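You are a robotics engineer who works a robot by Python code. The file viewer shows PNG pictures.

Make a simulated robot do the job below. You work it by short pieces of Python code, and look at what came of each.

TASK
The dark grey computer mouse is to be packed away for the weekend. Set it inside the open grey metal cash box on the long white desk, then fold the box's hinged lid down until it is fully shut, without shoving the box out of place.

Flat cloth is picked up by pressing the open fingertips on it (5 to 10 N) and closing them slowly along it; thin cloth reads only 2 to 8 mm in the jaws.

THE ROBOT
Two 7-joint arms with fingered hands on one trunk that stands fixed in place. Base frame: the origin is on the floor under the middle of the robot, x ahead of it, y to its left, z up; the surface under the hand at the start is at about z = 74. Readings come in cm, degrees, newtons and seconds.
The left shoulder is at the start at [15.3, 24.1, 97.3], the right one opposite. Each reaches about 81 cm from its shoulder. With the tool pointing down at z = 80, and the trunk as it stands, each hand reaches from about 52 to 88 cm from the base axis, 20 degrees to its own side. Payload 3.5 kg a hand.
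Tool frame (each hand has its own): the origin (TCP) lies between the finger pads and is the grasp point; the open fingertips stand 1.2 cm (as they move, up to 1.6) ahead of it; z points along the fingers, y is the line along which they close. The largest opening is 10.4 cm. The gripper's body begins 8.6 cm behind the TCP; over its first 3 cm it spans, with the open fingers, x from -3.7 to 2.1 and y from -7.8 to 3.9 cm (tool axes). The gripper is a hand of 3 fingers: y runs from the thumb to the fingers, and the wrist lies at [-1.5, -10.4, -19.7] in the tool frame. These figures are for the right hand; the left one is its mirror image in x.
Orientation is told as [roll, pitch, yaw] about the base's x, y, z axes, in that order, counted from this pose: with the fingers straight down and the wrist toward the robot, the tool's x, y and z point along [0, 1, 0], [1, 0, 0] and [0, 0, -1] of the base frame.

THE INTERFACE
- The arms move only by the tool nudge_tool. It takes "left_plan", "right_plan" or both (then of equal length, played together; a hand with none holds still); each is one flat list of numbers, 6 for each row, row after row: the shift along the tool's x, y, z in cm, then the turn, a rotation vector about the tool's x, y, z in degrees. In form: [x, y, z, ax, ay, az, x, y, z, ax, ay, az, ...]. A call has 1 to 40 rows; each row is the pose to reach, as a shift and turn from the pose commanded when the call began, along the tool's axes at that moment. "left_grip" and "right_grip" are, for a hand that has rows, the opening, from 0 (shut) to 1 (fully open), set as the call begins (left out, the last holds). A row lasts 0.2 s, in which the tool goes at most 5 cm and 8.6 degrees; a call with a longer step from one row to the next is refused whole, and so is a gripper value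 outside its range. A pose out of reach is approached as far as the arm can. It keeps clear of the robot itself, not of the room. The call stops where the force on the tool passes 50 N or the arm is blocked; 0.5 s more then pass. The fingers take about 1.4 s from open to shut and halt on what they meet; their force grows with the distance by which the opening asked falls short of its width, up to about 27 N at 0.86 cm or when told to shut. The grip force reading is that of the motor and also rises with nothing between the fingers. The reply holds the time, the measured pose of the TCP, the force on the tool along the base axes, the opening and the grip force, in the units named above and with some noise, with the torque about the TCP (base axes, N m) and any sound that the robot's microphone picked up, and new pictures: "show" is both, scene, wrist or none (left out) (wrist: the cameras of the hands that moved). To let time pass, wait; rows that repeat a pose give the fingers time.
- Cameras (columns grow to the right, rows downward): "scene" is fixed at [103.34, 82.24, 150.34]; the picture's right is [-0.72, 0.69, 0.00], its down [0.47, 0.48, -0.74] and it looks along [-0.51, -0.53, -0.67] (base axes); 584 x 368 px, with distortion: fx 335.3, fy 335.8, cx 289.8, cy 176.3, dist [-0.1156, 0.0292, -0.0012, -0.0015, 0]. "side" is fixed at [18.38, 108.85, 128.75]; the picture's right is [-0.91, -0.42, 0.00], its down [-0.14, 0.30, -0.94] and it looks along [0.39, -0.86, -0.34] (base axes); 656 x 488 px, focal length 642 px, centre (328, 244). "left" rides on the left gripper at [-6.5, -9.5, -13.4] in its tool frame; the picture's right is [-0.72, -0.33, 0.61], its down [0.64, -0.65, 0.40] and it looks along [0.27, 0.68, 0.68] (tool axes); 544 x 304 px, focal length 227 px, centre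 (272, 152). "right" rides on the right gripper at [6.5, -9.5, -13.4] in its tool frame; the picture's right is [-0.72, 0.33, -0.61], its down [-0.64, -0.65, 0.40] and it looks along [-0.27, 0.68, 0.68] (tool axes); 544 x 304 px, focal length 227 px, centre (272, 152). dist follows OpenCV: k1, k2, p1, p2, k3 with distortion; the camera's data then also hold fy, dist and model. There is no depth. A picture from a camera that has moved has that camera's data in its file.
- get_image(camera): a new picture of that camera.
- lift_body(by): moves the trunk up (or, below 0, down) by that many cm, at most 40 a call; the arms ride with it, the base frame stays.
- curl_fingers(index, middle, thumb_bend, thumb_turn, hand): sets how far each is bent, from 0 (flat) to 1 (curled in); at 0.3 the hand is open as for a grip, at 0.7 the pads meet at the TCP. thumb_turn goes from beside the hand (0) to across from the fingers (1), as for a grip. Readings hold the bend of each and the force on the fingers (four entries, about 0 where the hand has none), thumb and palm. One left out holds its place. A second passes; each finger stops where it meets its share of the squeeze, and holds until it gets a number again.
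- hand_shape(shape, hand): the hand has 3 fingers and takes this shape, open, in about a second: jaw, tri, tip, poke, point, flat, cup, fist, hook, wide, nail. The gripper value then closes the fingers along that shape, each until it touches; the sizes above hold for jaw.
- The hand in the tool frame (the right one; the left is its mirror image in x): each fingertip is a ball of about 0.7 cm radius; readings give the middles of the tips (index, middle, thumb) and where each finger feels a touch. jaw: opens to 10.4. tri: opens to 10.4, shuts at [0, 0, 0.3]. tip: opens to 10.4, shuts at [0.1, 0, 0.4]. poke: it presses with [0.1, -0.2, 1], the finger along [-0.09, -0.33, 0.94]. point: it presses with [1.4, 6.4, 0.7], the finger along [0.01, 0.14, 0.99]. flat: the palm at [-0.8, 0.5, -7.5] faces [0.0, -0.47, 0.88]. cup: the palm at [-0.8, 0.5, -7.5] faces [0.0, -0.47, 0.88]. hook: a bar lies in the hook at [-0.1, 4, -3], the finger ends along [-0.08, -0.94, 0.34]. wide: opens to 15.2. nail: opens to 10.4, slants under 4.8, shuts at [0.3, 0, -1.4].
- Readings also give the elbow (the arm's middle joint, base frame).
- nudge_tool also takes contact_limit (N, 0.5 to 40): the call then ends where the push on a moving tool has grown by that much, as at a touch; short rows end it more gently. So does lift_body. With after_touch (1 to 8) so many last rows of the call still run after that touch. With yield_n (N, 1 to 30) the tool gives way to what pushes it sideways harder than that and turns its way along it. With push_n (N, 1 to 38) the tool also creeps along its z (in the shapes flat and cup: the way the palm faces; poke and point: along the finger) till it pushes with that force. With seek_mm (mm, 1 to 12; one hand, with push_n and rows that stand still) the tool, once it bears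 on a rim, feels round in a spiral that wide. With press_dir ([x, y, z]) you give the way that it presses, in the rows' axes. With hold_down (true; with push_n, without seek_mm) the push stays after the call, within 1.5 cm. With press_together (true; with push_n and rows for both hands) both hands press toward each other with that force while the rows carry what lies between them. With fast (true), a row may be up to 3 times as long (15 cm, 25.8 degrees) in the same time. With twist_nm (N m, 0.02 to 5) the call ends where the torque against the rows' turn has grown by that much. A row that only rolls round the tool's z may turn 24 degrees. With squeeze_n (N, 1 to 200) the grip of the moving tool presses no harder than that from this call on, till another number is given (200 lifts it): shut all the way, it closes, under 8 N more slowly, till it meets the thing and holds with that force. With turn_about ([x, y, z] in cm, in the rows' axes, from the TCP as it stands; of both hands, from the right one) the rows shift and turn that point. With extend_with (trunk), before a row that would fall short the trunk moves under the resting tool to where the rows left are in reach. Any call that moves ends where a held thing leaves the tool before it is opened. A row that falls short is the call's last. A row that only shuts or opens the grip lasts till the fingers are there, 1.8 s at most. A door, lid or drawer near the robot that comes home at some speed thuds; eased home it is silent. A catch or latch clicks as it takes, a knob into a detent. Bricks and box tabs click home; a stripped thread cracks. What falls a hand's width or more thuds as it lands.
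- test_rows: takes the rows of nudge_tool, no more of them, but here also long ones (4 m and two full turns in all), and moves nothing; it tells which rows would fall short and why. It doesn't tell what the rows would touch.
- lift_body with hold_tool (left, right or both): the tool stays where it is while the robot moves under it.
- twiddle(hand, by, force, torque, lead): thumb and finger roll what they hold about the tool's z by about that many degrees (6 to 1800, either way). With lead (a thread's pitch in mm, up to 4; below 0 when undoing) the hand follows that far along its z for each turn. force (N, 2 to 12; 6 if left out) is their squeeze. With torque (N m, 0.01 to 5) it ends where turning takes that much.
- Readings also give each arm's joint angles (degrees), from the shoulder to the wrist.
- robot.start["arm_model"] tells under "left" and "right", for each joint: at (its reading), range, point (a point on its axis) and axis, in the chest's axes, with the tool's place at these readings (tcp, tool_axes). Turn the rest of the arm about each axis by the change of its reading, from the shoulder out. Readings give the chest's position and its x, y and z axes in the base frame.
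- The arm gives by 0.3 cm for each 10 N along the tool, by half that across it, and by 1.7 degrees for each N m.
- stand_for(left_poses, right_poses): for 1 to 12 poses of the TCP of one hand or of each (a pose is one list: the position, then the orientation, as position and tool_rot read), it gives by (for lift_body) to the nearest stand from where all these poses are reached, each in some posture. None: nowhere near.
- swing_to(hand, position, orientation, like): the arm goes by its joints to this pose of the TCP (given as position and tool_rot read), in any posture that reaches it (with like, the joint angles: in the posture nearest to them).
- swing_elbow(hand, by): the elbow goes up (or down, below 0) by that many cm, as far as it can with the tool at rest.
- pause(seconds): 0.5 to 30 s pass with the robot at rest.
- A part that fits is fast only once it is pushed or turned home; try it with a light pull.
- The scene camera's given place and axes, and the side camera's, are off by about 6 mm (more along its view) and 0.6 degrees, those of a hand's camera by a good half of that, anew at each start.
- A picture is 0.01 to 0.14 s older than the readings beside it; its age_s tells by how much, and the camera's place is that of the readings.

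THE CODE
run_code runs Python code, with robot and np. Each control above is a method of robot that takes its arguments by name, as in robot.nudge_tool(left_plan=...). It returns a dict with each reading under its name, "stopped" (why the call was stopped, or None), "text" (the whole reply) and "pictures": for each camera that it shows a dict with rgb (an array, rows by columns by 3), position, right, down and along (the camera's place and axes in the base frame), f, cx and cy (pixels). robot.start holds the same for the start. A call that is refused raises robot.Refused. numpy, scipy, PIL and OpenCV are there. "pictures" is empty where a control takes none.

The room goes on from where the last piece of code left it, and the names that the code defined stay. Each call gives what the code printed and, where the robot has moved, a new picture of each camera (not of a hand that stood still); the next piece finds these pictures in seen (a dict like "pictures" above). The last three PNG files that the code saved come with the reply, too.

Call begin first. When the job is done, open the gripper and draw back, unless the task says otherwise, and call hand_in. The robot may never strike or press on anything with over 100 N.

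Request:
begin()

```text
The code runs in /workdir/runs/start0.
t: 0.0
left_position: [39.24, 41.82, 118.85]
left_tool_rot: [0.0, 0.0, 0.1]
left_ft_force: [-0.6, 0.0, -0.7]
left_wrist_torque: [0.01, 0.0, -0.01]
left_width: 10.38
left_finger_force: 0.1
left_shape: jaw
left_bend: [0.3, 0.3, 0.3, 0.97]
left_finger forces: [0.0, 0.0, 0.0, 0.0, 0.0, 0.0]
left_fingertips: [[-0.6, 5.77, 0.31], [1.03, 5.92, 0.36], [-0.05, -5.91, 0.23]]
left_joint angles: [37.7, 126.1, 36.0, 82.2, 122.5, -103.0, 13.9]
left_elbow: [12.31, 47.42, 116.25]
right_position: [56.61, 2.16, 111.01]
right_tool_rot: [0.1, 0.0, 0.0]
right_ft_force: [0.8, 0.4, -1.1]
right_wrist_torque: [0.01, 0.02, -0.01]
right_width: 10.38
right_finger_force: 0.0
right_shape: jaw
right_bend: [0.3, 0.3, 0.3, 0.97]
right_finger forces: [0.0, 0.1, 0.0, 0.1, 0.0, 0.1]
right_fingertips: [[0.61, 5.82, 0.29], [-1.08, 5.98, 0.43], [-0.02, -5.89, 0.19]]
right_joint angles: [140.5, -2.1, -58.0, 66.1, 67.5, -115.2, 60.7]
right_elbow: [40.97, -20.27, 113.17]
trunk travel left (down, up): [-7.5, 67.9]
chest position: [13.32, 0.04, 98.14]
chest axes: [[0.9282, 0.0, -0.3722], [0.0, 1.0, 0.0], [0.3722, 0.0, 0.9282]]
at 0 s; pictures: scene, right, left, side
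```

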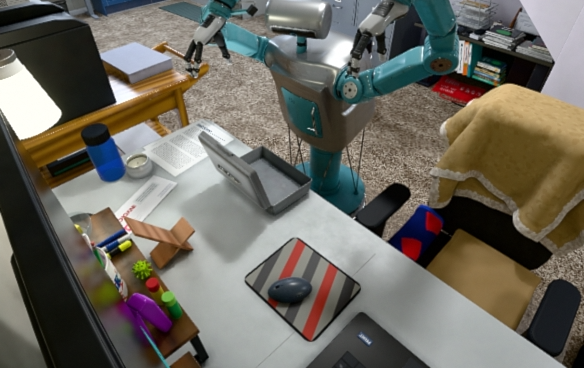

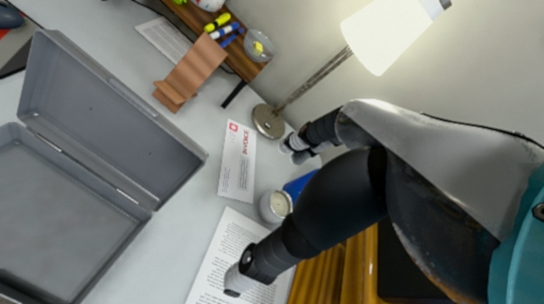

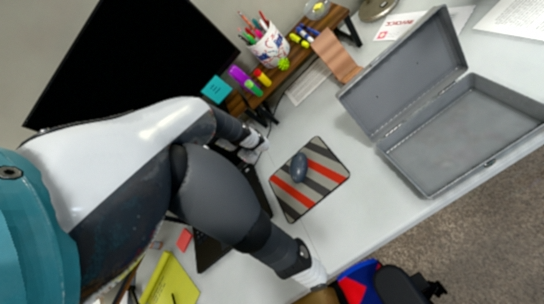

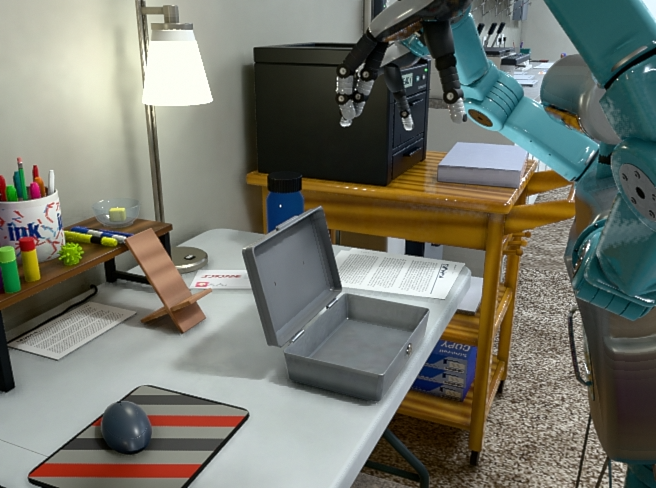

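```python
import cv2, numpy as np, json
from PIL import Image
S=robot.start
print(S.keys())
for k,p in S['pictures'].items():
    print(k,{a:(b if a!='rgb' else b.shape) for a,b in p.items()})
print(S['arm_model'])
def save(p,name,sc=2,box=None):
    im=p['rgb']
    if box: im=im[box[1]:box[3],box[0]:box[2]]
    im=cv2.resize(im,None,fx=sc,fy=sc,interpolation=cv2.INTER_CUBIC)
    Image.fromarray(im).save(name)
P0=S['pictures']
save(P0['scene'],'a.png',4,(170,110,400,360))
save(P0['side'],'b.png',3,(0,170,460,488))
save(P0['left'],'c.png',4,(250,0,544,240))
```

```text
dict_keys(['stopped', 'text', 't', 'left_position', 'left_tool_rot', 'left_ft_force', 'left_wrist_torque', 'left_width', 'left_finger_force', 'left_shape', 'left_bend', 'left_finger forces', 'left_fingertips', 'left_joint angles', 'left_elbow', 'right_position', 'right_tool_rot', 'right_ft_force', 'right_wrist_torque', 'right_width', 'right_finger_force', 'right_shape', 'right_bend', 'right_finger forces', 'right_fingertips', 'right_joint angles', 'right_elbow', 'trunk travel left (down, up)', 'chest position', 'chest axes', 'pictures', 'arm_model'])
scene {'position': array([103.34,  82.24, 150.34]), 'right': array([-0.7196,  0.6944,  0.    ]), 'down': array([ 0.4664,  0.4833, -0.7409]), 'along': array([-0.5145, -0.5332, -0.6716]), 'f': 335.3, 'cx': 289.8, 'cy': 176.3, 'fy': 335.8, 'dist': array([-0.1156,  0.0292, -0.0012, -0.0015,  0.    ]), 'model': 'radial', 'age_s': 0.046, 'rgb': (368, 584, 3)}
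right {'position': array([ 47.29,   8.51, 124.33]), 'right': array([ 0.3275, -0.7195,  0.6124]), 'down': array([-0.653 , -0.6408, -0.4037]), 'along': array([ 0.6829, -0.2677, -0.6797]), 'f': 226.6, 'cx': 272.0, 'cy': 152.0, 'age_s': 0.03, 'rgb': (304, 544, 3)}
left {'position': array([ 29.75,  35.36, 132.15]), 'right': array([-0.3261, -0.7198, -0.6128]), 'down': array([-0.652 ,  0.6407, -0.4055]), 'along': array([ 0.6845,  0.2673, -0.6782]), 'f': 226.6, 'cx': 272.0, 'cy': 152.0, 'age_s': 0.049, 'rgb': (304, 544, 3)}
side {'position': array([ 18.38, 108.85, 128.75]), 'right': array([-0.9084, -0.4181,  0.    ]), 'down': array([-0.14  ,  0.3043, -0.9422]), 'along': array([ 0.3939, -0.8559, -0.335 ]), 'f': 641.5, 'cx': 328.0, 'cy': 244.0, 'age_s': 0.09, 'rgb': (488, 656, 3)}
{'left': {'at': [37.68, 126.08, 36.01, 82.21, 122.5, -102.95, 13.85], 'range': [[-66.0, 170.0], [-23.0, 147.0], [-147.0, 147.0], [2.0, 144.0], [-164.0, 164.0], [-115.0, 115.0], [-172.0, 172.0]], 'point': [[2.0, 17.35, 0.0], [2.0, 24.05, 0.0], [-1.26, 31.36, 4.22], [-7.85, 47.43, 16.56], [-6.36, 47.79, 25.79], [-0.73, 43.37, 43.32], [3.98, 43.37, 40.47]], 'axis': [[0.0, -1.0, 0.0], [0.7914, 0.0, 0.6113], [0.36, -0.8082, -0.4661], [0.8649, 0.4764, -0.158], [-0.2976, 0.2335, -0.9257], [-0.1239, -0.9709, -0.205], [-0.8558, -0.0001, 0.5173]], 'slides': [False, False, False, False, False, False, False], 'tcp': [16.31, 41.86, 28.9], 'tool_axes': [[0.0, 1.0, 0.0001], [0.9282, -0.0001, 0.3722], [0.3722, 0.0001, -0.9282]]}, 'right': {'at': [140.49, -2.15, -57.95, 66.1, 67.45, -115.17, 60.71], 'range': [[-66.0, 170.0], [-23.0, 147.0], [-147.0, 147.0], [2.0, 144.0], [-164.0, 164.0], [-115.0, 115.0], [-172.0, 172.0]], 'point': [[2.0, -17.35, 0.0], [2.0, -24.05, 0.0], [7.75, -23.71, 6.98], [19.94, -20.49, 24.15], [20.91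, -14.34, 31.15], [18.35, 0.61, 42.48], [23.05, 0.61, 39.63]], 'axis': [[0.0, -1.0, 0.0], [0.7715, 0.0, -0.6362], [0.6358, 0.0375, 0.771], [-0.6413, -0.5303, 0.5546], [-0.1352, 0.7895, 0.5986], [0.4516, -0.4886, 0.7465], [0.8557, 0.0002, -0.5175]], 'slides': [False, False, False, False, False, False, False], 'tcp': [35.38, 2.12, 28.05], 'tool_axes': [[-0.0006, 1.0, -0.0005], [0.9283, 0.0007, 0.3719], [0.3719, -0.0002, -0.9283]]}}
at 0 s; pictures: a.png, b.png, c.png
```

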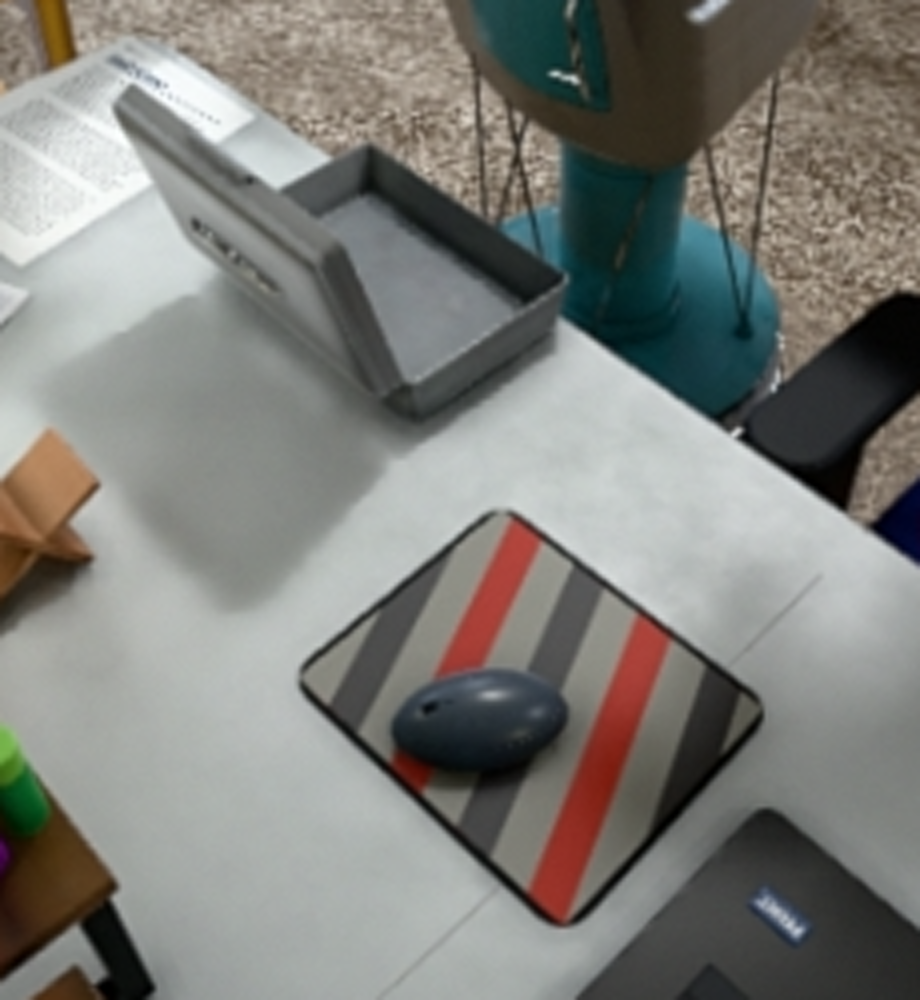

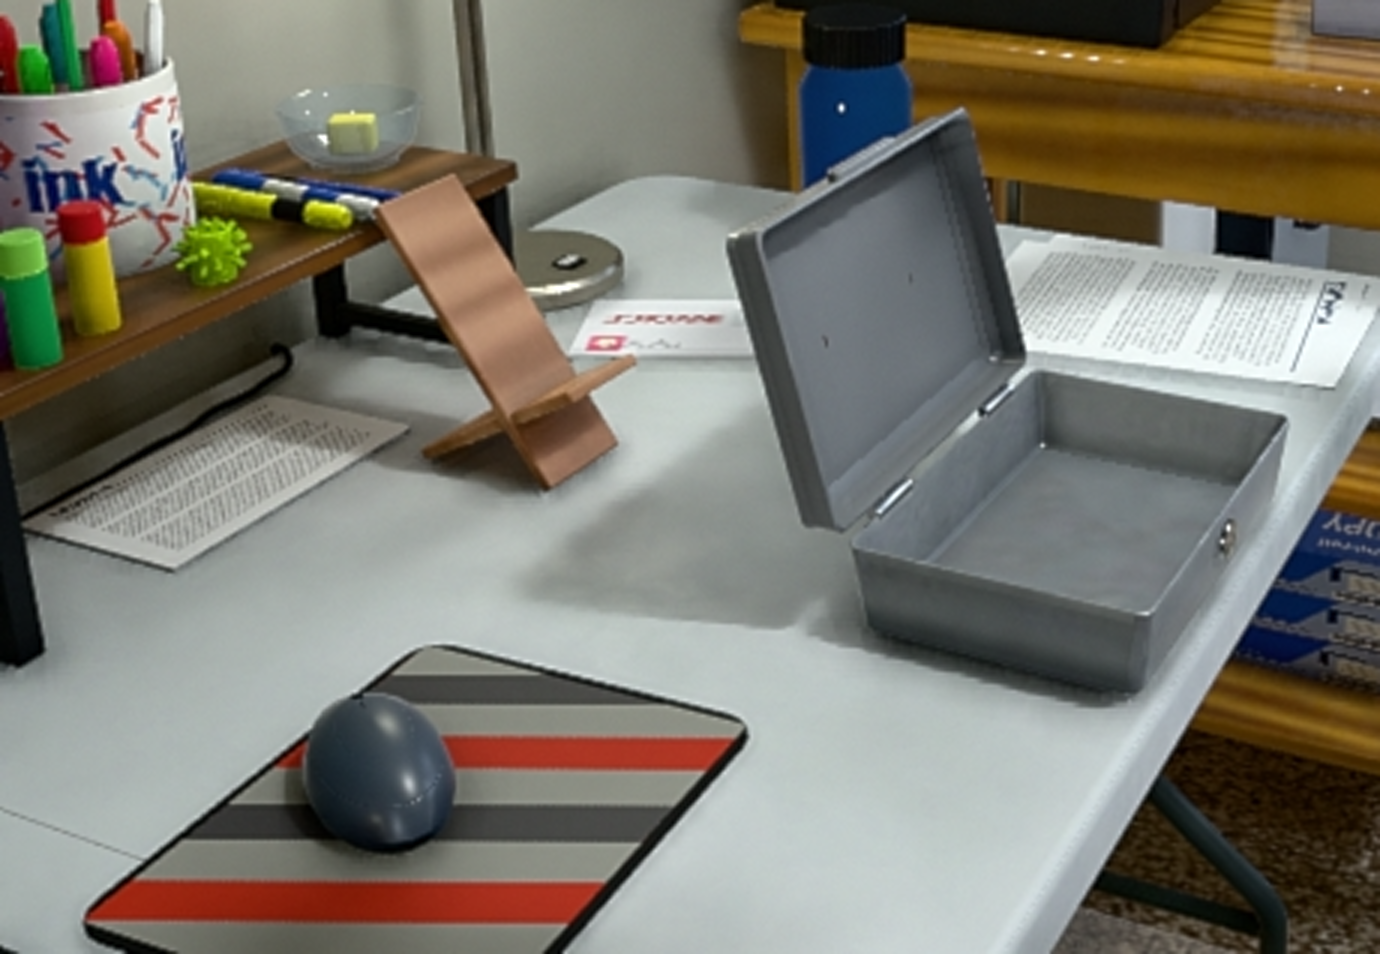

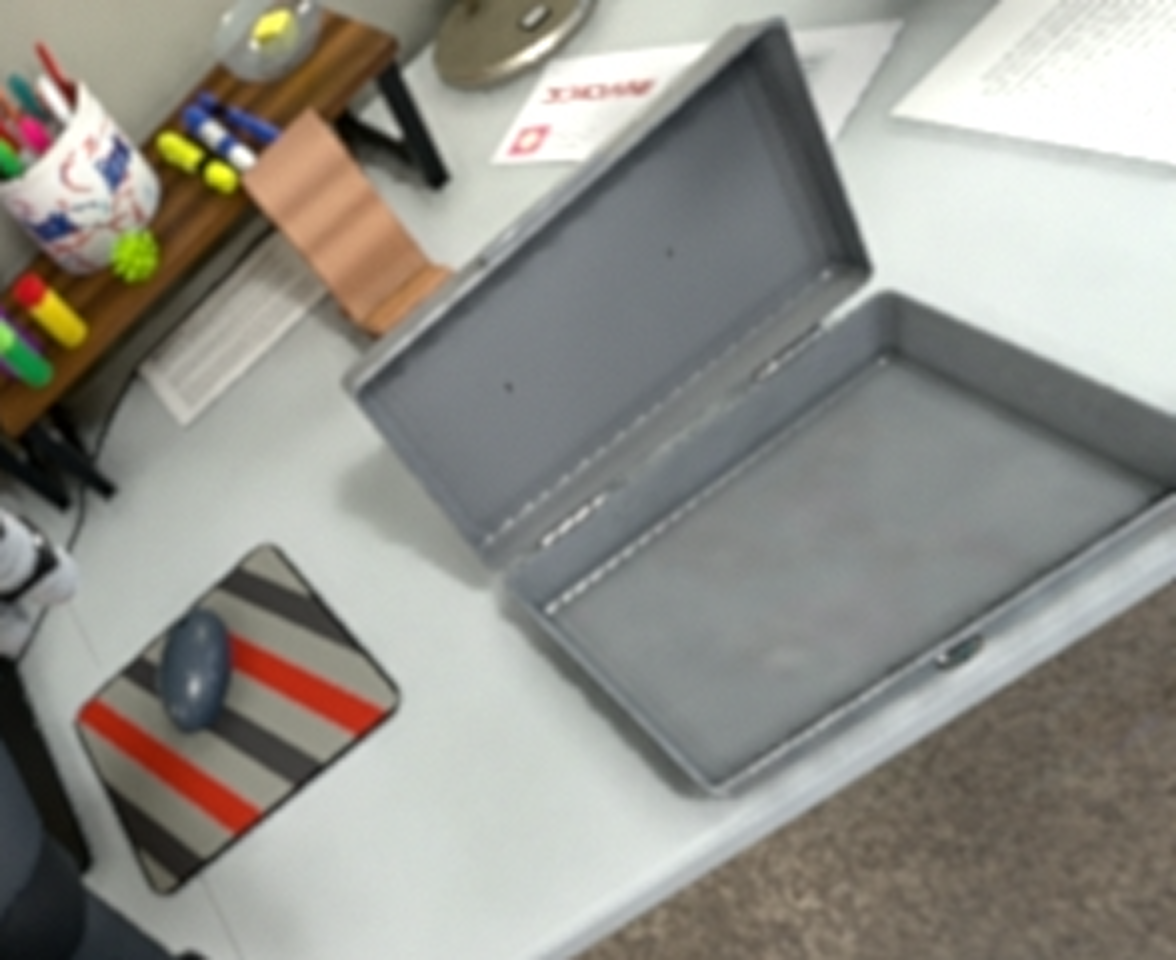

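```python
from scipy.spatial.transform import Rotation as Rot
def ray(p,u,v):
    if 'dist' in p:
        K=np.array([[p['f'],0,p['cx']],[0,p['fy'],p['cy']],[0,0,1]])
        x,y=cv2.undistortPoints(np.array([[[u,v]]],float),K,np.array(p['dist']))[0,0]
    else: x,y=(u-p['cx'])/p['f'],(v-p['cy'])/p['f']
    d=x*np.array(p['right'])+y*np.array(p['down'])+np.array(p['along'])
    return np.array(p['position'],float),d/np.linalg.norm(d)
def proj(p,X):
    X=np.atleast_2d(np.array(X,float))-p['position']
    c=np.stack([X@p['right'],X@p['down'],X@p['along']],1)
    if 'dist' in p:
        K=np.array([[p['f'],0,p['cx']],[0,p['fy'],p['cy']],[0,0,1]])
        return cv2.projectPoints(c,np.zeros(3),np.zeros(3),K,np.array(p['dist']))[0][:,0]
    return np.stack([c[:,0]/c[:,2]*p['f']+p['cx'],c[:,1]/c[:,2]*p['f']+p['cy']],1)
def tri(*rs):
    A=np.zeros((3,3));b=np.zeros(3)
    for o,d in rs:
        M=np.eye(3)-np.outer(d,d);A+=M;b+=M@o
    X=np.linalg.solve(A,b)
    return X.round(2),[round(float(np.linalg.norm(np.cross(X-o,d))),2) for o,d in rs]
def onz(r,z):
    o,d=r;return (o+d*(z-o[2])/d[2]).round(2)
sc=lambda u,v:ray(P0['scene'],170+u/4,110+v/4)
sd=lambda u,v:ray(P0['side'],u/3,170+v/3)
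lf=lambda u,v:ray(P0['left'],250+u/4,v/4)
rt=lambda u,v:ray(P0['right'],u,v)
print('hinge+y',tri(sd(853,540),sc(410,388),lf(503,582)))
print('hinge-y',tri(sd(1030,370),lf(888,292),rt(153,213)))
print('front+y',tri(sd(1148,615),sc(566,277),lf(716,792)))
print('front-y',tri(sd(1287,417),sc(368,146)))
print('lid+y',tri(sd(757,235),sc(338,243),lf(357,395)))
print('lid-y',tri(sd(962,110),sc(135,87),lf(778,22),rt(206,157)))
print('lid outer +y',tri(sd(728,240),sc(318,268),lf(343,383)))
print('floor hinge -y',tri(sd(1043,446),lf(886,358)))
print('base front+y',tri(sd(1138,692),sc(556,333)))
print('base hinge+y',tri(sd(868,628),sc(417,420)))
print('mouse',tri(sd(380,770),sc(480,720),lf(195,670)))
print('pad',tri(sd(436,644),sc(502,509),lf(268,543)),tri(sd(747,728),sc(502,509),lf(400,700)),tri(sd(436,644),sc(300,680),lf(268,543)),tri(sd(85,925),sc(562,925),lf(77,718)))
print('wheel',tri(sd(358,696),sc(430,707)))
print('stand top',tri(sd(455,175),lf(312,110)),tri(sd(375,210),lf(243,180)))
```

```text
hinge+y (array([61.3 , 31.12, 79.12]), [0.64, 0.47, 0.55])
hinge-y (array([61.43,  6.04, 78.76]), [1.05, 0.68, 0.38])
front+y (array([44.83, 31.1 , 79.13]), [0.57, 0.27, 0.55])
front-y (array([45.28,  8.08, 79.79]), [0.26, 0.26])
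lid+y (array([66.2 , 30.9 , 95.35]), [0.68, 0.14, 0.63])
lid-y (array([66.09,  6.58, 95.42]), [0.88, 0.84, 0.57, 0.53])
lid outer +y (array([68.05, 30.95, 94.72]), [0.65, 0.32, 0.56])
floor hinge -y (array([60.63,  6.87, 74.17]), [0.56, 0.56])
base front+y (array([45.94, 31.51, 74.52]), [0.54, 0.54])
base hinge+y (array([60.73, 31.41, 74.82]), [0.0, 0.0])
mouse (array([74.53, 52.28, 74.99]), [0.56, 0.14, 0.53])
pad (array([70.88, 45.5 , 82.71]), [5.13, 4.22, 5.33]) (array([61.74, 41.03, 74.07]), [0.53, 0.3, 0.51]) (array([80.47, 41.62, 74.  ]), [0.51, 0.39, 0.46]) (array([79.74, 64.41, 73.76]), [0.54, 0.12, 0.48])
wheel (array([77.15, 50.92, 77.87]), [0.05, 0.05])
stand top (array([97.4 , 17.05, 90.09]), [0.52, 0.52]) (array([97.81, 23.98, 89.82]), [0.56, 0.56])
at 0 s; pictures: none, as the robot has not moved
```

```python
R0=np.array([[0,1,0],[1,0,0],[0,0,-1.]]).T
def RM(rpy): return Rot.from_euler('xyz',rpy,degrees=True).as_matrix()@R0
def RPY(R): return Rot.from_matrix(R@R0.T).as_euler('xyz',degrees=True)
last=S
def pose(h): return np.array(last[h+'_position'],float),RM(last[h+'_tool_rot'])
def rows_to(h,wps,step=3.0,astep=6.0,start=None):
    p0,Ra=start if start else pose(h)
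    rows=[];p,R=p0,Ra
    for (q,Q) in wps:
        q=np.array(q,float); Q=RM(Q) if np.array(Q).shape==(3,) else Q
        rv=Rot.from_matrix(Q@R.T).as_rotvec()
        n=max(1,int(np.ceil(max(np.linalg.norm(q-p)/step,np.degrees(np.linalg.norm(rv))/astep))))
        for i in range(1,n+1):
            pi=p+(q-p)*i/n; Ri=Rot.from_rotvec(rv*i/n).as_matrix()@R
            rows.append(list(Ra.T@(pi-p0))+list(np.degrees(Rot.from_matrix(Ra.T@Ri).as_rotvec())))
        p,R=q,Q
    return rows
def flat(rows): return [float(x) for r in rows for x in r]
def rep(r,h):
    print('t',r['t'],'stopped',r['stopped'],{k[len(h)+1:]:r[k] for k in r if k.startswith(h+'_')}, 'chest',r.get('chest position'))
def go(h,wps,step=3.0,astep=6.0,grip=None,extra=0,full=False,**kw):
    global last
    rows=rows_to(h,wps,step,astep); rows+= [rows[-1]]*extra
    a={h+'_plan':flat(rows)}
    if grip is not None: a[h+'_grip']=grip
    r=robot.nudge_tool(**a,**kw); last=r
    if full: print(r['text'])
    else: rep(r,h)
    return r
def test(h,wps):
    r=robot.test_rows(**{h+'_plan':flat(rows_to(h,wps,10,20))}); print(r['text']); return r
for z in (75,75.5,76): print(onz(sc(392,728),z),onz(sc(568,708),z),onz(lf(208,606),z),onz(lf(186,732),z))
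test('left',[([72,50,100],[0,0,56]),([74.5,52.3,76],[0,0,56])])
print(robot.stand_for(left_poses=[[74.5,52.3,76,0,0,56],[74.5,52.3,92,0,0,56],[53,19,77,0,0,10]])['text'])
```

```text
[78.74 49.07 75.  ] [69.99 55.63 75.  ] [78.18 48.21 75.  ] [69.76 55.16 75.  ]
[78.9  49.29 75.5 ] [70.22 55.8  75.5 ] [77.76 48.1  75.5 ] [69.41 54.99 75.5 ]
[79.06 49.51 76.  ] [70.44 55.98 76.  ] [77.34 47.99 76.  ] [69.06 54.81 76.  ]
left hand would fall short: row 4 (row 4: joint 2 at its end (1 is at the shoulder); short by 0.5 cm and 1.0 degrees; another posture of the arm reaches the last pose; with extend_with the robot looks for a place from which the rows are in reach)
left fingertips at the last pose, as now bent (base frame): [[78.3, 56.7, 75.7], [77.0, 57.8, 75.6], [71.3, 47.4, 75.8]]
by: None
at 0 s; pictures: scene, side
```

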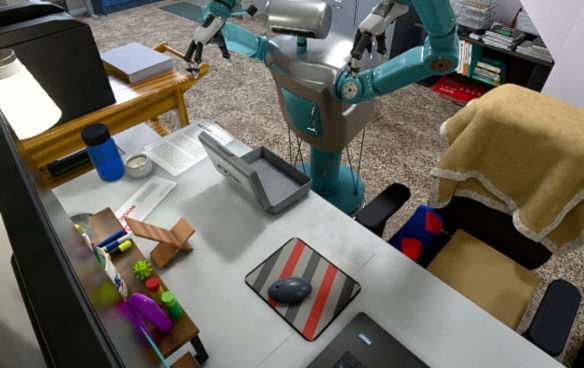

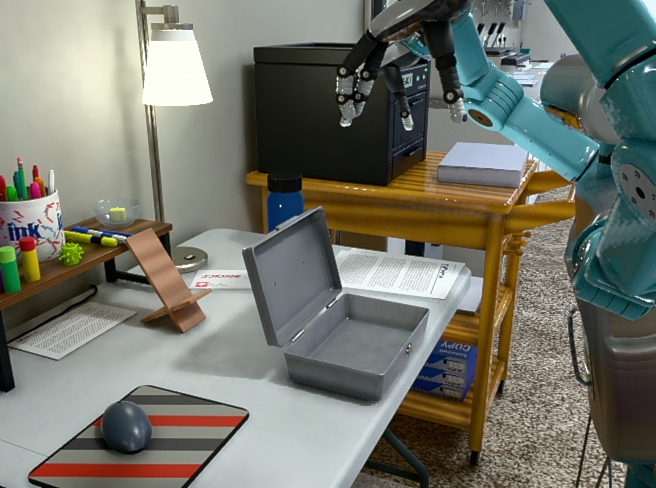

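```python
from scipy.optimize import least_squares
AM=S['arm_model']
def fk(h,q,chest=None):
    m=AM[h]; cp,cR=chest if chest else (np.array(last['chest position']),np.array(last['chest axes']).T)
    R=np.eye(3);t=np.zeros(3);pts=[]
    for i in range(7):
        a=np.array(m['axis'][i]);a=a/np.linalg.norm(a);p=np.array(m['point'][i])
        pts.append(cp+cR@(R@p+t))
        Ri=Rot.from_rotvec(a*np.radians(q[i]-m['at'][i])).as_matrix()
        t=R@(p-Ri@p)+t;R=R@Ri
    return cp+cR@(R@np.array(m['tcp'])+t), cR@R@np.array(m['tool_axes']).T, np.array(pts)
print(fk('left',S['left_joint angles']))
def ik(h,p,R,q0,w=0.0,chest=None):
    rg=np.array(AM[h]['range'])
    mid=rg.mean(1);half=(rg[:,1]-rg[:,0])/2
    def f(q):
        a,B,_=fk(h,q,chest)
        return np.r_[a-p,np.degrees(Rot.from_matrix(B@R.T).as_rotvec())*0.5,w*((q-mid)/half)**3,0.0005*(q-q0)]
    s=least_squares(f,np.clip(q0,rg[:,0]+.1,rg[:,1]-.1),bounds=(rg[:,0],rg[:,1]),max_nfev=60)
    return s.x,np.linalg.norm(s.fun[:6])
def sols(h,p,rpy,n=8,chest=None):
    rg=np.array(AM[h]['range']);out=[]
    rs=np.random.RandomState(0)
    for i in range(n):
        q,e=ik(h,np.array(p,float),RM(rpy) if np.array(rpy).shape==(3,) else rpy,rs.uniform(rg[:,0],rg[:,1]),0.1,chest)
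        if not any(np.abs(q-o[0]).max()<15 for o in out): out.append((q,e))
    out.sort(key=lambda o:o[1])
    for q,e in out[:4]: print('  ',q.round(0),round(e,2),'elbow',fk(h,q,chest)[2][3].round(0))
for p,r in [([74.5,52.3,76],[0,0,53]),([74.5,52.3,92],[0,0,53]),([53,19,77],[0,0,0]),([53,19,77],[0,0,40]),([53,19,77],[0,0,-20]),([53,19,77],[0,0,90])]:
    print(p,r);sols('left',p,r)
```

```text
(array([ 39.19236844,  41.90210888, 118.89953978]), array([[-1.06178732e-03,  1.00008743e+00, -5.55816239e-04],
       [ 9.99999438e-01,  9.98958740e-04, -8.05862311e-05],
       [-8.71760924e-05, -5.55886465e-04, -1.00008793e+00]]), array([[ 15.1764    ,  17.39      ,  97.3956    ],
       [ 15.1764    ,  24.09      ,  97.3956    ],
       [ 13.71866426,  31.39813815, 102.52792212],
       [ 12.18876021,  47.46356141, 116.4393354 ],
       [ 17.00475134,  47.82346522, 124.45351022],
       [ 28.75227459,  43.40418536, 138.63200529],
       [ 32.06087967,  43.40703175, 134.23173329]]))
[74.5, 52.3, 76] [0, 0, 53]
   [ 97.   4.  56.  45. -63. -66.  13.] 0.0 elbow [45. 29. 92.]
   [ 114.   43. -100.   45. -115.   65. -117.] 0.0 elbow [39. 43. 98.]
   [ 88.  30. -16.  45.   4. -80.  40.] 0.0 elbow [41. 38. 89.]
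   [ -53.  143.   41.   45.  -87.   53. -114.] 0.0 elbow [ 40.  41. 102.]
[74.5, 52.3, 92] [0, 0, 53]
   [119.  10.  56.  28. -74. -76.  17.] 0.0 elbow [ 44.  32. 103.]
   [ 130.   35. -102.   28. -109.   77. -134.] 0.0 elbow [ 40.  39. 105.]
   [114.  27. -21.  28.   2. -87.  32.] 0.0 elbow [ 42.  37. 101.]
   [-45. 147.  59.  28.  88. -72.  47.] 0.0 elbow [ 40.  38. 106.]
[53, 19, 77] [0, 0, 0]
   [-29. 136.  44. 135.  56. -59. 100.] 0.0 elbow [ 34.  44. 110.]
   [ -32.  134.   47.  135. -124.   61.  -82.] 0.0 elbow [ 34.  44. 109.]
   [ 81.  50. -56. 135.  45. -99.  68.] 0.0 elbow [34. 46. 88.]
   [ 112.   56.  -92.  135. -128.   83.  -98.] 0.0 elbow [35. 47. 97.]
[53, 19, 77] [0, 0, 40]
   [ 121.   39. -102.  128.   63. -104.  127.] 0.0 elbow [ 40.  41. 101.]
   [ -41.  147.   58.  128. -109.   88.  -47.] 0.0 elbow [ 39.  38. 108.]
   [-41. 147.  58. 128.  71. -88. 133.] 0.0 elbow [ 39.  38. 108.]
   [  44.  -23.  -11.  128.  -53. -115.   15.] 0.66 elbow [28. 12. 73.]
[53, 19, 77] [0, 0, -20]
   [ 82.  58. -58. 133.  55. -80.  48.] 0.0 elbow [32. 48. 90.]
   [ 102.   62.  -80.  133. -122.   71. -125.] 0.0 elbow [32. 49. 95.]
   [ -27.  129.   40.  133. -122.   44. -105.] 0.0 elbow [ 32.  46. 109.]
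   [  45.  -23.   10.  133.  -10. -115.  -36.] 2.95 elbow [29. 13. 73.]
[53, 19, 77] [0, 0, 90]
   [ 137.   20. -122.  106.  -81.   99.  -14.] 0.0 elbow [ 42.  32. 108.]
   [-60. 147.  80. 112. -94. 115. -14.] 2.74 elbow [ 42.  38. 101.]
   [ -60.  147.   80.  112.   86. -115.  166.] 2.74 elbow [ 42.  38. 101.]
   [  45.  -23.   -9.  112.  -71. -115.   57.] 7.48 elbow [29. 12. 73.]
at 0 s; pictures: none, as the robot has not moved
```

```python
q,e=ik('left',np.array([66,50,102.]),RM([0,0,45]),np.array([110,45,-50,60,30,-90,50.]),0.02)
print(q.round(0),e)
q0=np.array(last['left_joint angles'])
for s in np.linspace(0,1,9):
    a,B,pts=fk('left',q0+(q-q0)*s);print(a.round(0),RPY(B).round(0),pts[3].round(0),pts[5].round(0))
qh=q
```

```text
[ 123.   47.  -53.   62.   41. -107.   39.] 6.734919218628556e-05
[ 39.  42. 119.] [-0.  0.  0.] [ 12.  47. 116.] [ 29.  43. 139.]
[ 39.  51. 116.] [-9. -2. 14.] [ 11.  51. 111.] [ 27.  53. 135.]
[ 39.  57. 110.] [-17.   1.  24.] [ 12.  53. 106.] [ 27.  60. 129.]
[ 42.  61. 104.] [-22.   6.  31.] [ 14.  54. 102.] [ 30.  64. 123.]
[46. 62. 99.] [-23.  11.  35.] [18. 54. 99.] [ 35.  65. 118.]
[52. 60. 95.] [-21.  14.  37.] [23. 53. 97.] [ 42.  63. 115.]
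[57. 57. 95.] [-15.  14.  39.] [28. 51. 97.] [ 49.  59. 115.]
[62. 54. 97.] [-8. 10. 42.] [ 33.  48. 100.] [ 54.  52. 118.]
[ 66.  50. 102.] [-0.  0. 45.] [ 37.  45. 103.] [ 58.  44. 122.]
at 0 s; pictures: none, as the robot has not moved
```

```python
last=robot.swing_to(hand='left',position=[66,50,102],orientation=[0,0,45],like=[float(x) for x in qh]);print(last['text'])
```

```text
t: 4.3
left_position: [66.06, 49.93, 101.92]
left_tool_rot: [-0.1, -0.1, 45.1]
left_ft_force: [-0.1, 0.7, -0.1]
left_wrist_torque: [0.0, -0.01, 0.01]
left_width: 10.35
left_finger_force: 0.0
left_shape: jaw
left_bend: [0.3, 0.3, 0.3, 0.97]
left_finger forces: [0.1, 0.0, 0.1, 0.0, 0.1, 0.0]
left_fingertips: [[-0.6, 5.77, 0.31], [1.03, 5.92, 0.36], [-0.05, -5.91, 0.23]]
left_joint angles: [131.0, 50.0, -67.4, 61.7, 51.7, -103.6, 42.7]
left_elbow: [35.42, 45.73, 104.68]
right_position: [56.61, 2.16, 111.01]
right_tool_rot: [0.1, 0.0, 0.0]
right_ft_force: [0.1, 0.2, -0.6]
right_wrist_torque: [0.01, 0.02, 0.02]
right_width: 10.38
right_finger_force: 0.0
right_shape: jaw
right_bend: [0.3, 0.3, 0.3, 0.97]
right_finger forces: [0.0, 0.0, 0.1, 0.0, 0.0, 0.0]
right_fingertips: [[0.61, 5.82, 0.29], [-1.08, 5.98, 0.43], [-0.02, -5.89, 0.19]]
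right_joint angles: [141.8, -2.5, -57.7, 65.1, 67.7, -115.5, 60.3]
right_elbow: [41.17, -20.46, 112.69]
trunk travel left (down, up): [-7.5, 67.9]
chest position: [13.74, -0.09, 97.49]
chest axes: [[0.9251, 0.0, -0.3797], [0.0, 1.0, 0.0], [0.3797, 0.0, 0.9251]]
at 4 s; pictures: scene, left, side
```

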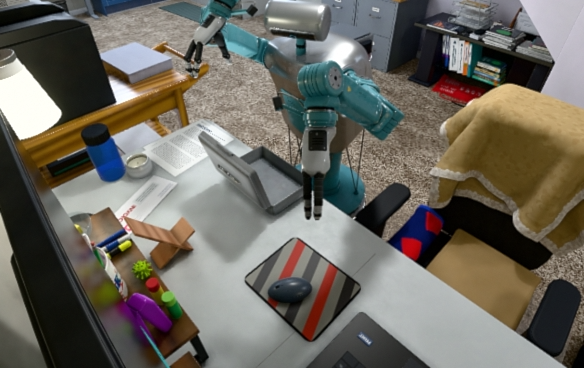

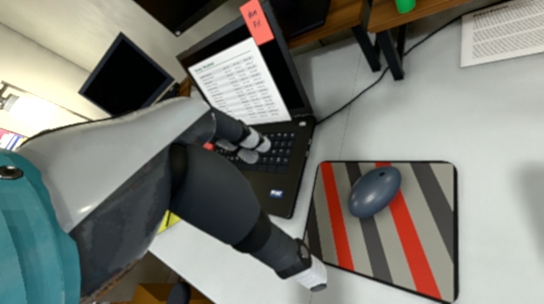

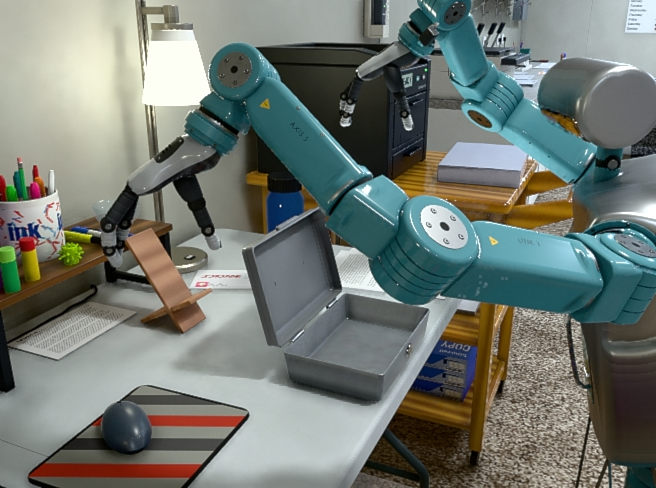

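```python
P1=dict(seen)
r=go('left',[([74.3,52.3,88],[0,0,53])],step=2,extra=2,show='both')
P2=r['pictures']
save(P1['left'],'a.png',6,(300,140,470,260))
save(P2['left'],'b.png',4,(240,90,500,304))
```

```text
t 7.4 stopped None {'position': [74.05, 52.48, 88.13], 'tool_rot': [0.1, 0.3, 52.9], 'ft_force': [0.3, 0.4, -0.5], 'mean force': [0.1, 0.12, -0.19], 'wrist_torque': [-0.01, 0.0, 0.04], 'width': 10.35, 'finger_force': 0.0, 'shape': 'jaw', 'bend': [0.3, 0.3, 0.3, 0.97], 'finger forces': [0.0, 0.0, 0.1, 0.0, 0.1, 0.1], 'fingertips': [[-0.6, 5.77, 0.31], [1.03, 5.92, 0.36], [-0.05, -5.91, 0.23]], 'joint angles': [117.1, 40.0, -68.2, 40.0, 45.0, -84.1, 47.6], 'elbow': [40.23, 41.4, 99.81]} chest [13.73, -0.09, 97.49]
at 7 s; pictures: scene, left, side, a.png, b.png
```

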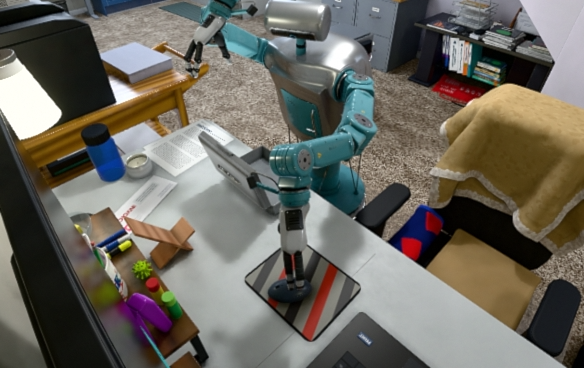

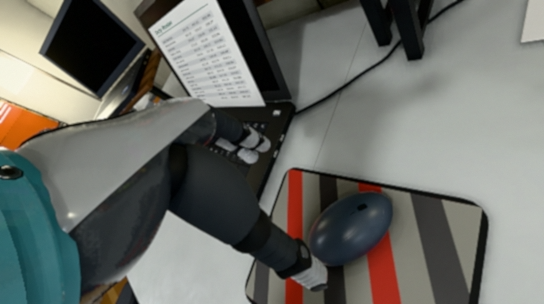

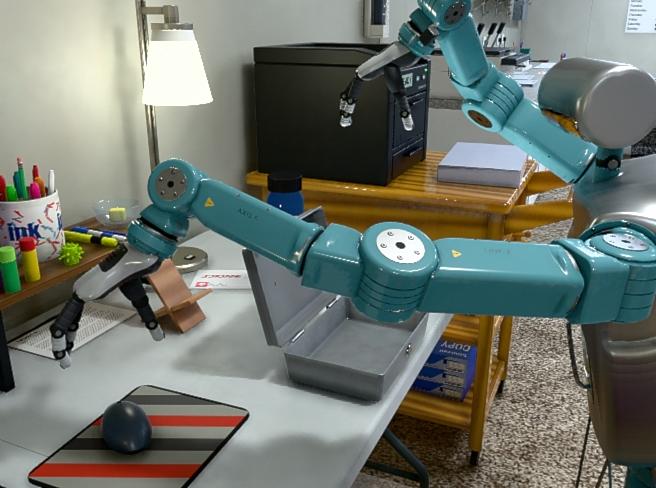

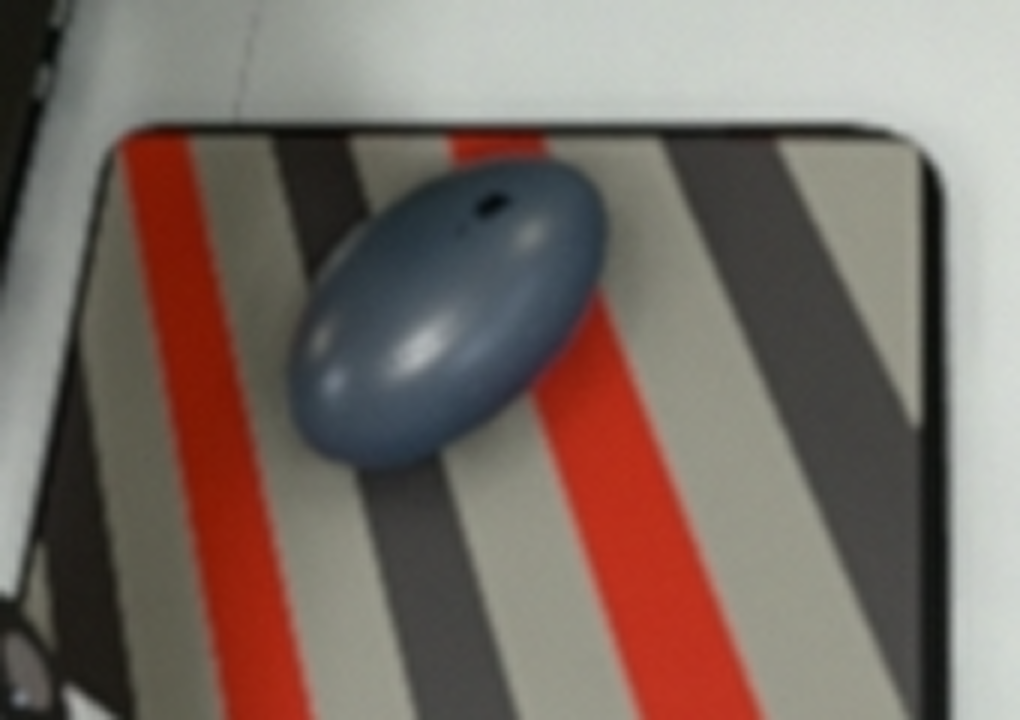

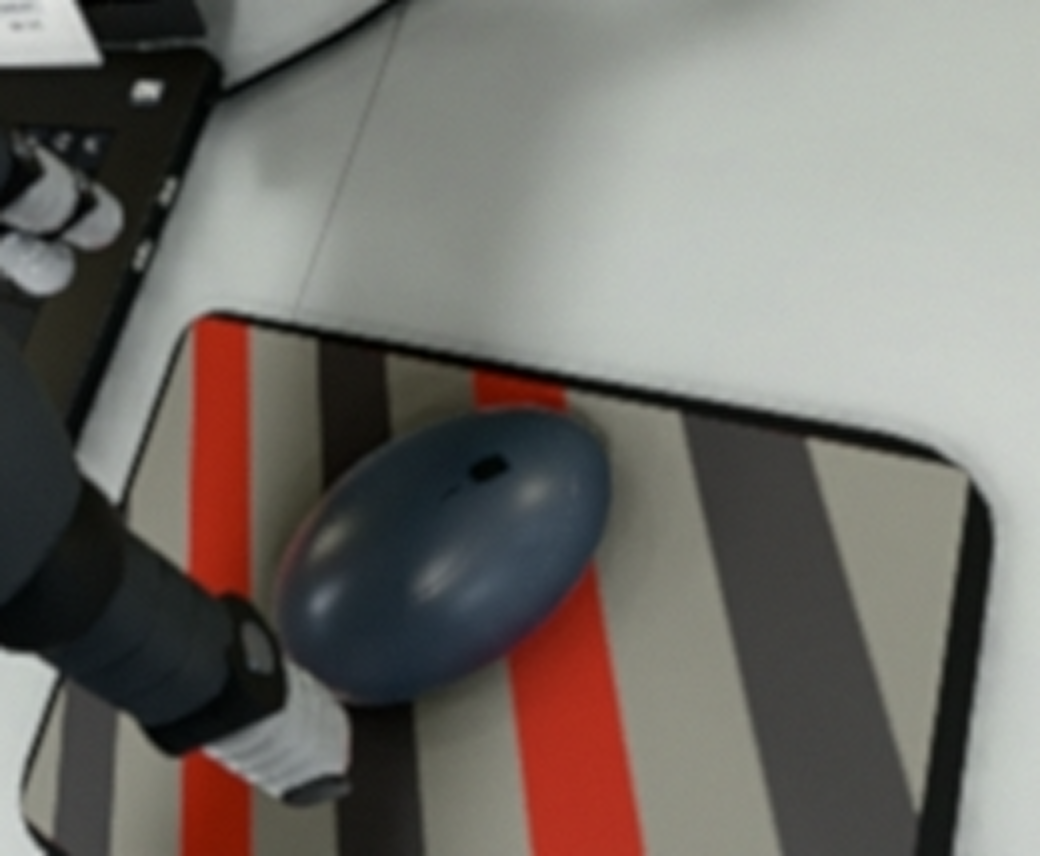

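```python
l1=lambda u,v:ray(P1['left'],300+u/6,140+v/6)
l2=lambda u,v:ray(P2['left'],240+u/4,90+v/4)
sil=[[l1(*p) for p in [(535,157),(590,180),(608,230),(590,300),(530,378),(445,445),(380,470),(320,452),(290,390),(305,305),(370,220),(450,172)]],
[l2(*p) for p in [(520,407),(585,432),(612,490),(588,570),(510,650),(420,697),(370,704),(310,675),(278,605),(300,530),(370,452),(450,415)]],
[sc(*p) for p in [(392,728),(410,693),(450,674),(500,668),(550,682),(568,712),(552,745),(500,769),(450,770),(410,755)]],
[sd(*p) for p in [(303,765),(318,722),(345,698),(380,692),(420,710),(448,750),(455,790),(440,830),(390,850),(340,835),(312,802)]]]
def res(x):
    c=x[:3];ax=x[3:6];R=Rot.from_euler('z',x[6],degrees=True).as_matrix();out=[]
    for k,s in enumerate(sil):
        off=x[7+3*k:10+3*k]
        for o,d in s:
            oo=R.T@(o+off-c)/ax;dd=R.T@d/ax;dd/=np.linalg.norm(dd)
            out.append((np.linalg.norm(np.cross(oo,dd))-1)*3/0.05)
        out+=list(off/[0.3,0.3,0.9,0.9][k])
    return np.array(out)
s=least_squares(res,np.r_[74.3,52.3,75.5,5.5,3,1.8,-37,np.zeros(12)]);print(s.x.round(2),np.abs(s.fun).mean())
print('wheel',tri(l1(490,205),l2(488,467),sd(358,696),sc(430,707)),tri(l1(490,205),l2(488,467)))
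print('stripe corners',tri(l1(665,138),l2(683,413)),tri(l1(275,137),l2(318,340)),tri(l1(920,150),l2(968,470)))
print('stripe corner side',tri(l1(665,138),l2(683,413),sd(396,676)))
save(P2['side'],'a.png',5,(30,280,200,470))
tips=[pose('left')[0]+pose('left')[1]@np.array(t) for t in last['left_fingertips']]
print(np.round(tips,2),(proj(P2['side'],tips)-[30,280])*5, (proj(P2['left'],tips)-[240,90])*4)
```

```text
[ 7.430e+01  5.210e+01  7.497e+01  5.430e+00  3.170e+00  2.490e+00
 -3.513e+01 -3.000e-02 -5.000e-02  2.500e-01  1.600e-01  1.200e-01
 -1.500e-01 -3.200e-01 -5.500e-01 -6.500e-01 -8.200e-01 -1.500e-01
 -3.000e-01] 0.8221079422579772
wheel (array([76.93, 50.52, 77.39]), [0.26, 0.36, 0.58, 0.13]) (array([76.63, 50.23, 77.59]), [0.04, 0.04])
stripe corners (array([79.74, 46.82, 75.19]), [0.01, 0.01]) (array([79.37, 58.01, 74.91]), [0.02, 0.02]) (array([80.36, 41.46, 73.41]), [0.0, 0.0])
stripe corner side (array([79.38, 46.58, 75.85]), [0.12, 0.22, 0.34])
Traceback (most recent call last):
  File "code8", line 21, in <module>
    save(P2['side'],'a.png',5,(30,280,200,470))
         ~~^^^^^^^^
KeyError: 'side'
at 7 s; pictures: none, as the robot has not moved
```

```python
r=go('left',[([74.3,52.1,79.0],[0,0,54])],step=1.5,extra=2,grip=0.9,show='both')
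P3=dict(r['pictures']);P3['side']=robot.get_image(camera='side')['pictures']['side']
save(P3['side'],'a.png',5,(30,330,220,480))
save(P3['left'],'b.png',4,(190,70,420,304))
tips=[pose('left')[0]+pose('left')[1]@np.array(t) for t in last['left_fingertips']]
print(np.round(tips,2),(proj(P3['side'],tips)-[30,330])*5, (proj(P3['left'],tips)-[190,70])*4)
```

```text
t 9.2 stopped None {'position': [74.52, 52.09, 78.77], 'tool_rot': [0.1, -0.4, 53.7], 'ft_force': [-0.2, -0.1, 0.4], 'mean force': [-0.03, 0.25, -0.68], 'wrist_torque': [-0.02, 0.0, 0.04], 'width': 9.4, 'finger_force': 0.1, 'shape': 'jaw', 'bend': [0.34, 0.34, 0.34, 0.98], 'finger forces': [0.0, 0.1, 0.1, 0.1, 0.0, 0.0], 'fingertips': [[-0.64, 5.34, 0.4], [1.1, 5.4, 0.41], [0.02, -5.51, 0.31]], 'joint angles': [106.1, 42.9, -70.3, 46.7, 45.0, -77.1, 57.1], 'elbow': [39.48, 42.8, 95.44]} chest [13.62, -0.06, 97.61]
[[78.2  56.02 78.41]
 [76.83 57.1  78.4 ]
 [71.24 47.66 78.42]] [[282.24995683 430.69701215]
 [291.43891778 465.64495219]
 [690.78370048 332.21287609]] [[301.39489368 314.74639897]
 [249.46021027 360.02481024]
 [483.84199046 792.7454047 ]]
at 9 s; pictures: scene, left, side, a.png, b.png
```

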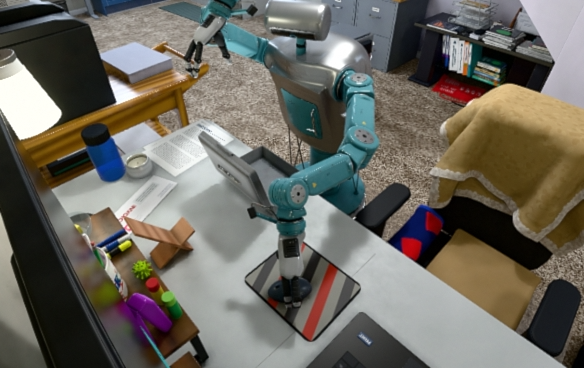

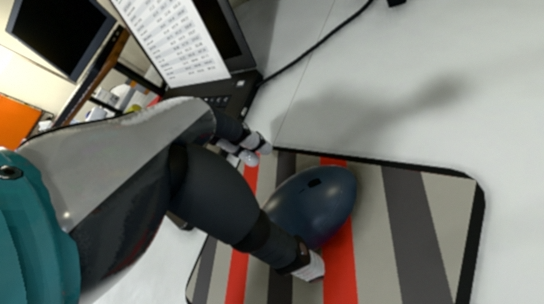

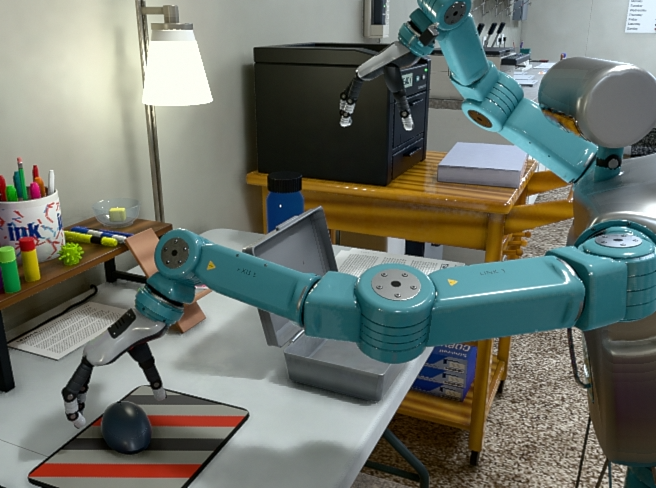

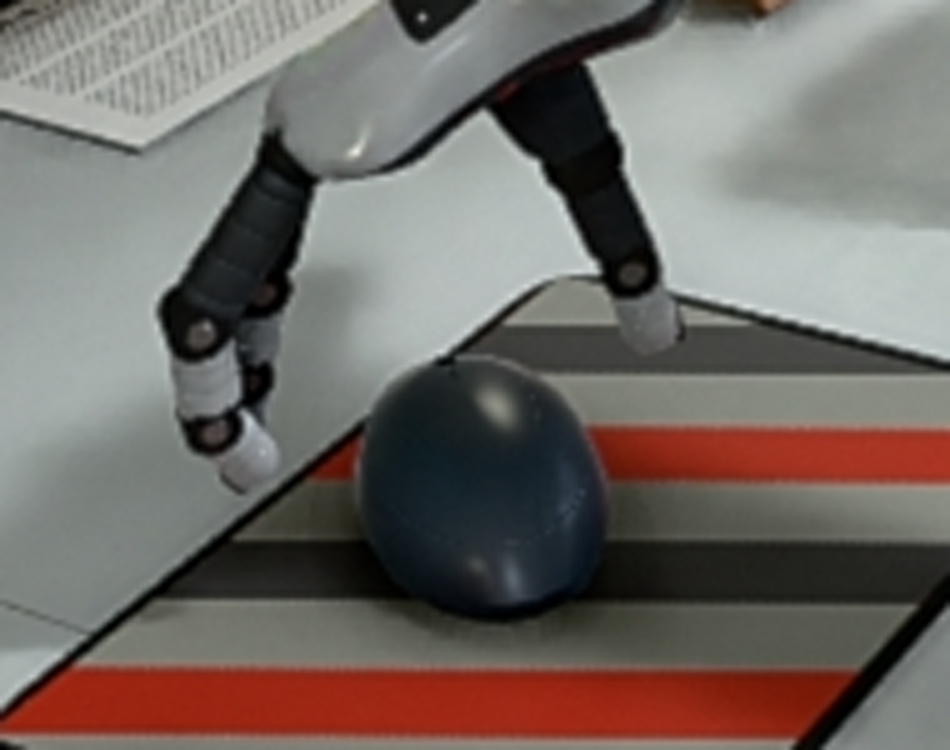

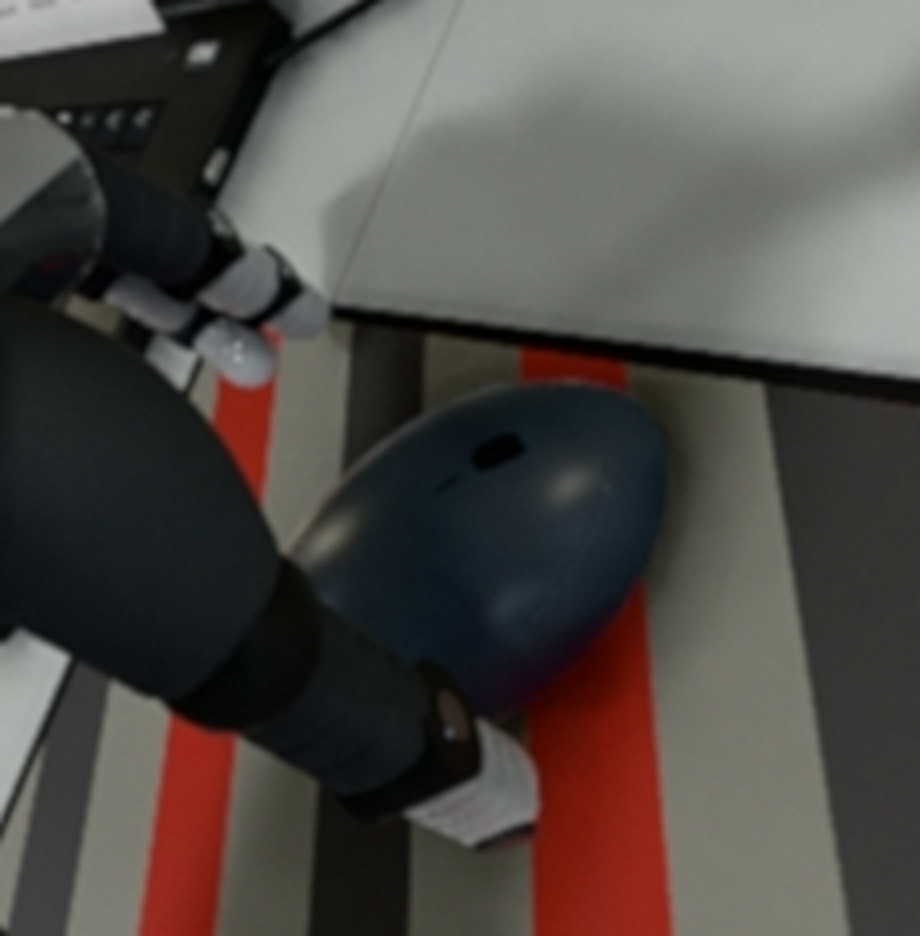

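```python
r=go('left',[([74.15,52.0,77.2],[0,0,54])],step=1.0,extra=1,grip=0.8)
r=go('left',[([74.15,52.0,74.6],[0,0,54])],step=0.25,contact_limit=3,show='both',full=True)
```

```text
t 10.1 stopped None {'position': [74.06, 51.98, 77.31], 'tool_rot': [0.2, 0.2, 54.2], 'ft_force': [-0.5, 0.2, 1.0], 'wrist_torque': [0.03, -0.02, 0.02], 'width': 8.3, 'finger_force': 0.1, 'shape': 'jaw', 'bend': [0.38, 0.38, 0.38, 0.98], 'finger forces': [0.0, 0.0, 0.0, 0.0, 0.0, 0.1], 'fingertips': [[-0.63, 4.87, 0.47], [1.12, 4.85, 0.4], [-0.03, -4.92, 0.33]], 'joint angles': [104.2, 43.7, -70.1, 48.3, 44.9, -76.8, 58.8], 'elbow': [38.88, 42.89, 94.31]} chest [13.62, -0.06, 97.61]
t: 12.7
left_position: [74.22, 51.97, 75.6]
left_tool_rot: [-0.3, 0.1, 54.2]
left_ft_force: [0.6, -0.7, 0.0]
left_wrist_torque: [0.03, -0.01, -0.01]
left_width: 8.16
left_finger_force: 0.1
left_shape: jaw
left_bend: [0.38, 0.38, 0.39, 0.98]
left_finger forces: [0.0, 0.9, 0.0, 0.0, 0.0, 0.0]
left_fingertips: [[-0.6, 4.87, 0.38], [1.12, 4.85, 0.4], [0.02, -4.99, 0.31]]
left_touch: [-, [0.96, 4.98, 1.18], -]
left_joint angles: [102.0, 43.7, -69.6, 48.1, 44.5, -74.7, 59.8]
left_elbow: [38.86, 42.73, 93.74]
right_position: [56.61, 2.15, 111.01]
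right_tool_rot: [0.1, 0.0, 0.0]
right_ft_force: [-0.4, -0.3, -0.1]
right_wrist_torque: [-0.02, -0.02, 0.04]
right_width: 10.38
right_finger_force: 0.1
right_shape: jaw
right_bend: [0.3, 0.3, 0.3, 0.97]
right_finger forces: [0.1, 0.0, 0.1, 0.1, 0.0, 0.0]
right_fingertips: [[0.61, 5.82, 0.29], [-1.08, 5.98, 0.43], [-0.02, -5.89, 0.19]]
right_joint angles: [141.6, -2.4, -57.7, 65.3, 67.7, -115.4, 60.4]
right_elbow: [41.13, -20.42, 112.87]
left joints allow a turn about the tool's z of: [60.0, -20.0]
trunk travel left (down, up): [-7.0, 68.4]
chest position: [13.62, -0.07, 97.61]
chest axes: [[0.9257, 0.0, -0.3784], [0.0, 1.0, 0.0001], [0.3784, -0.0001, 0.9257]]
stopped in row 10 (left hand): the force on the tool changed by as much as was asked; the commanded pose now lies on the row's line, as far along as the tool got
at 13 s; pictures: scene, left, side
```

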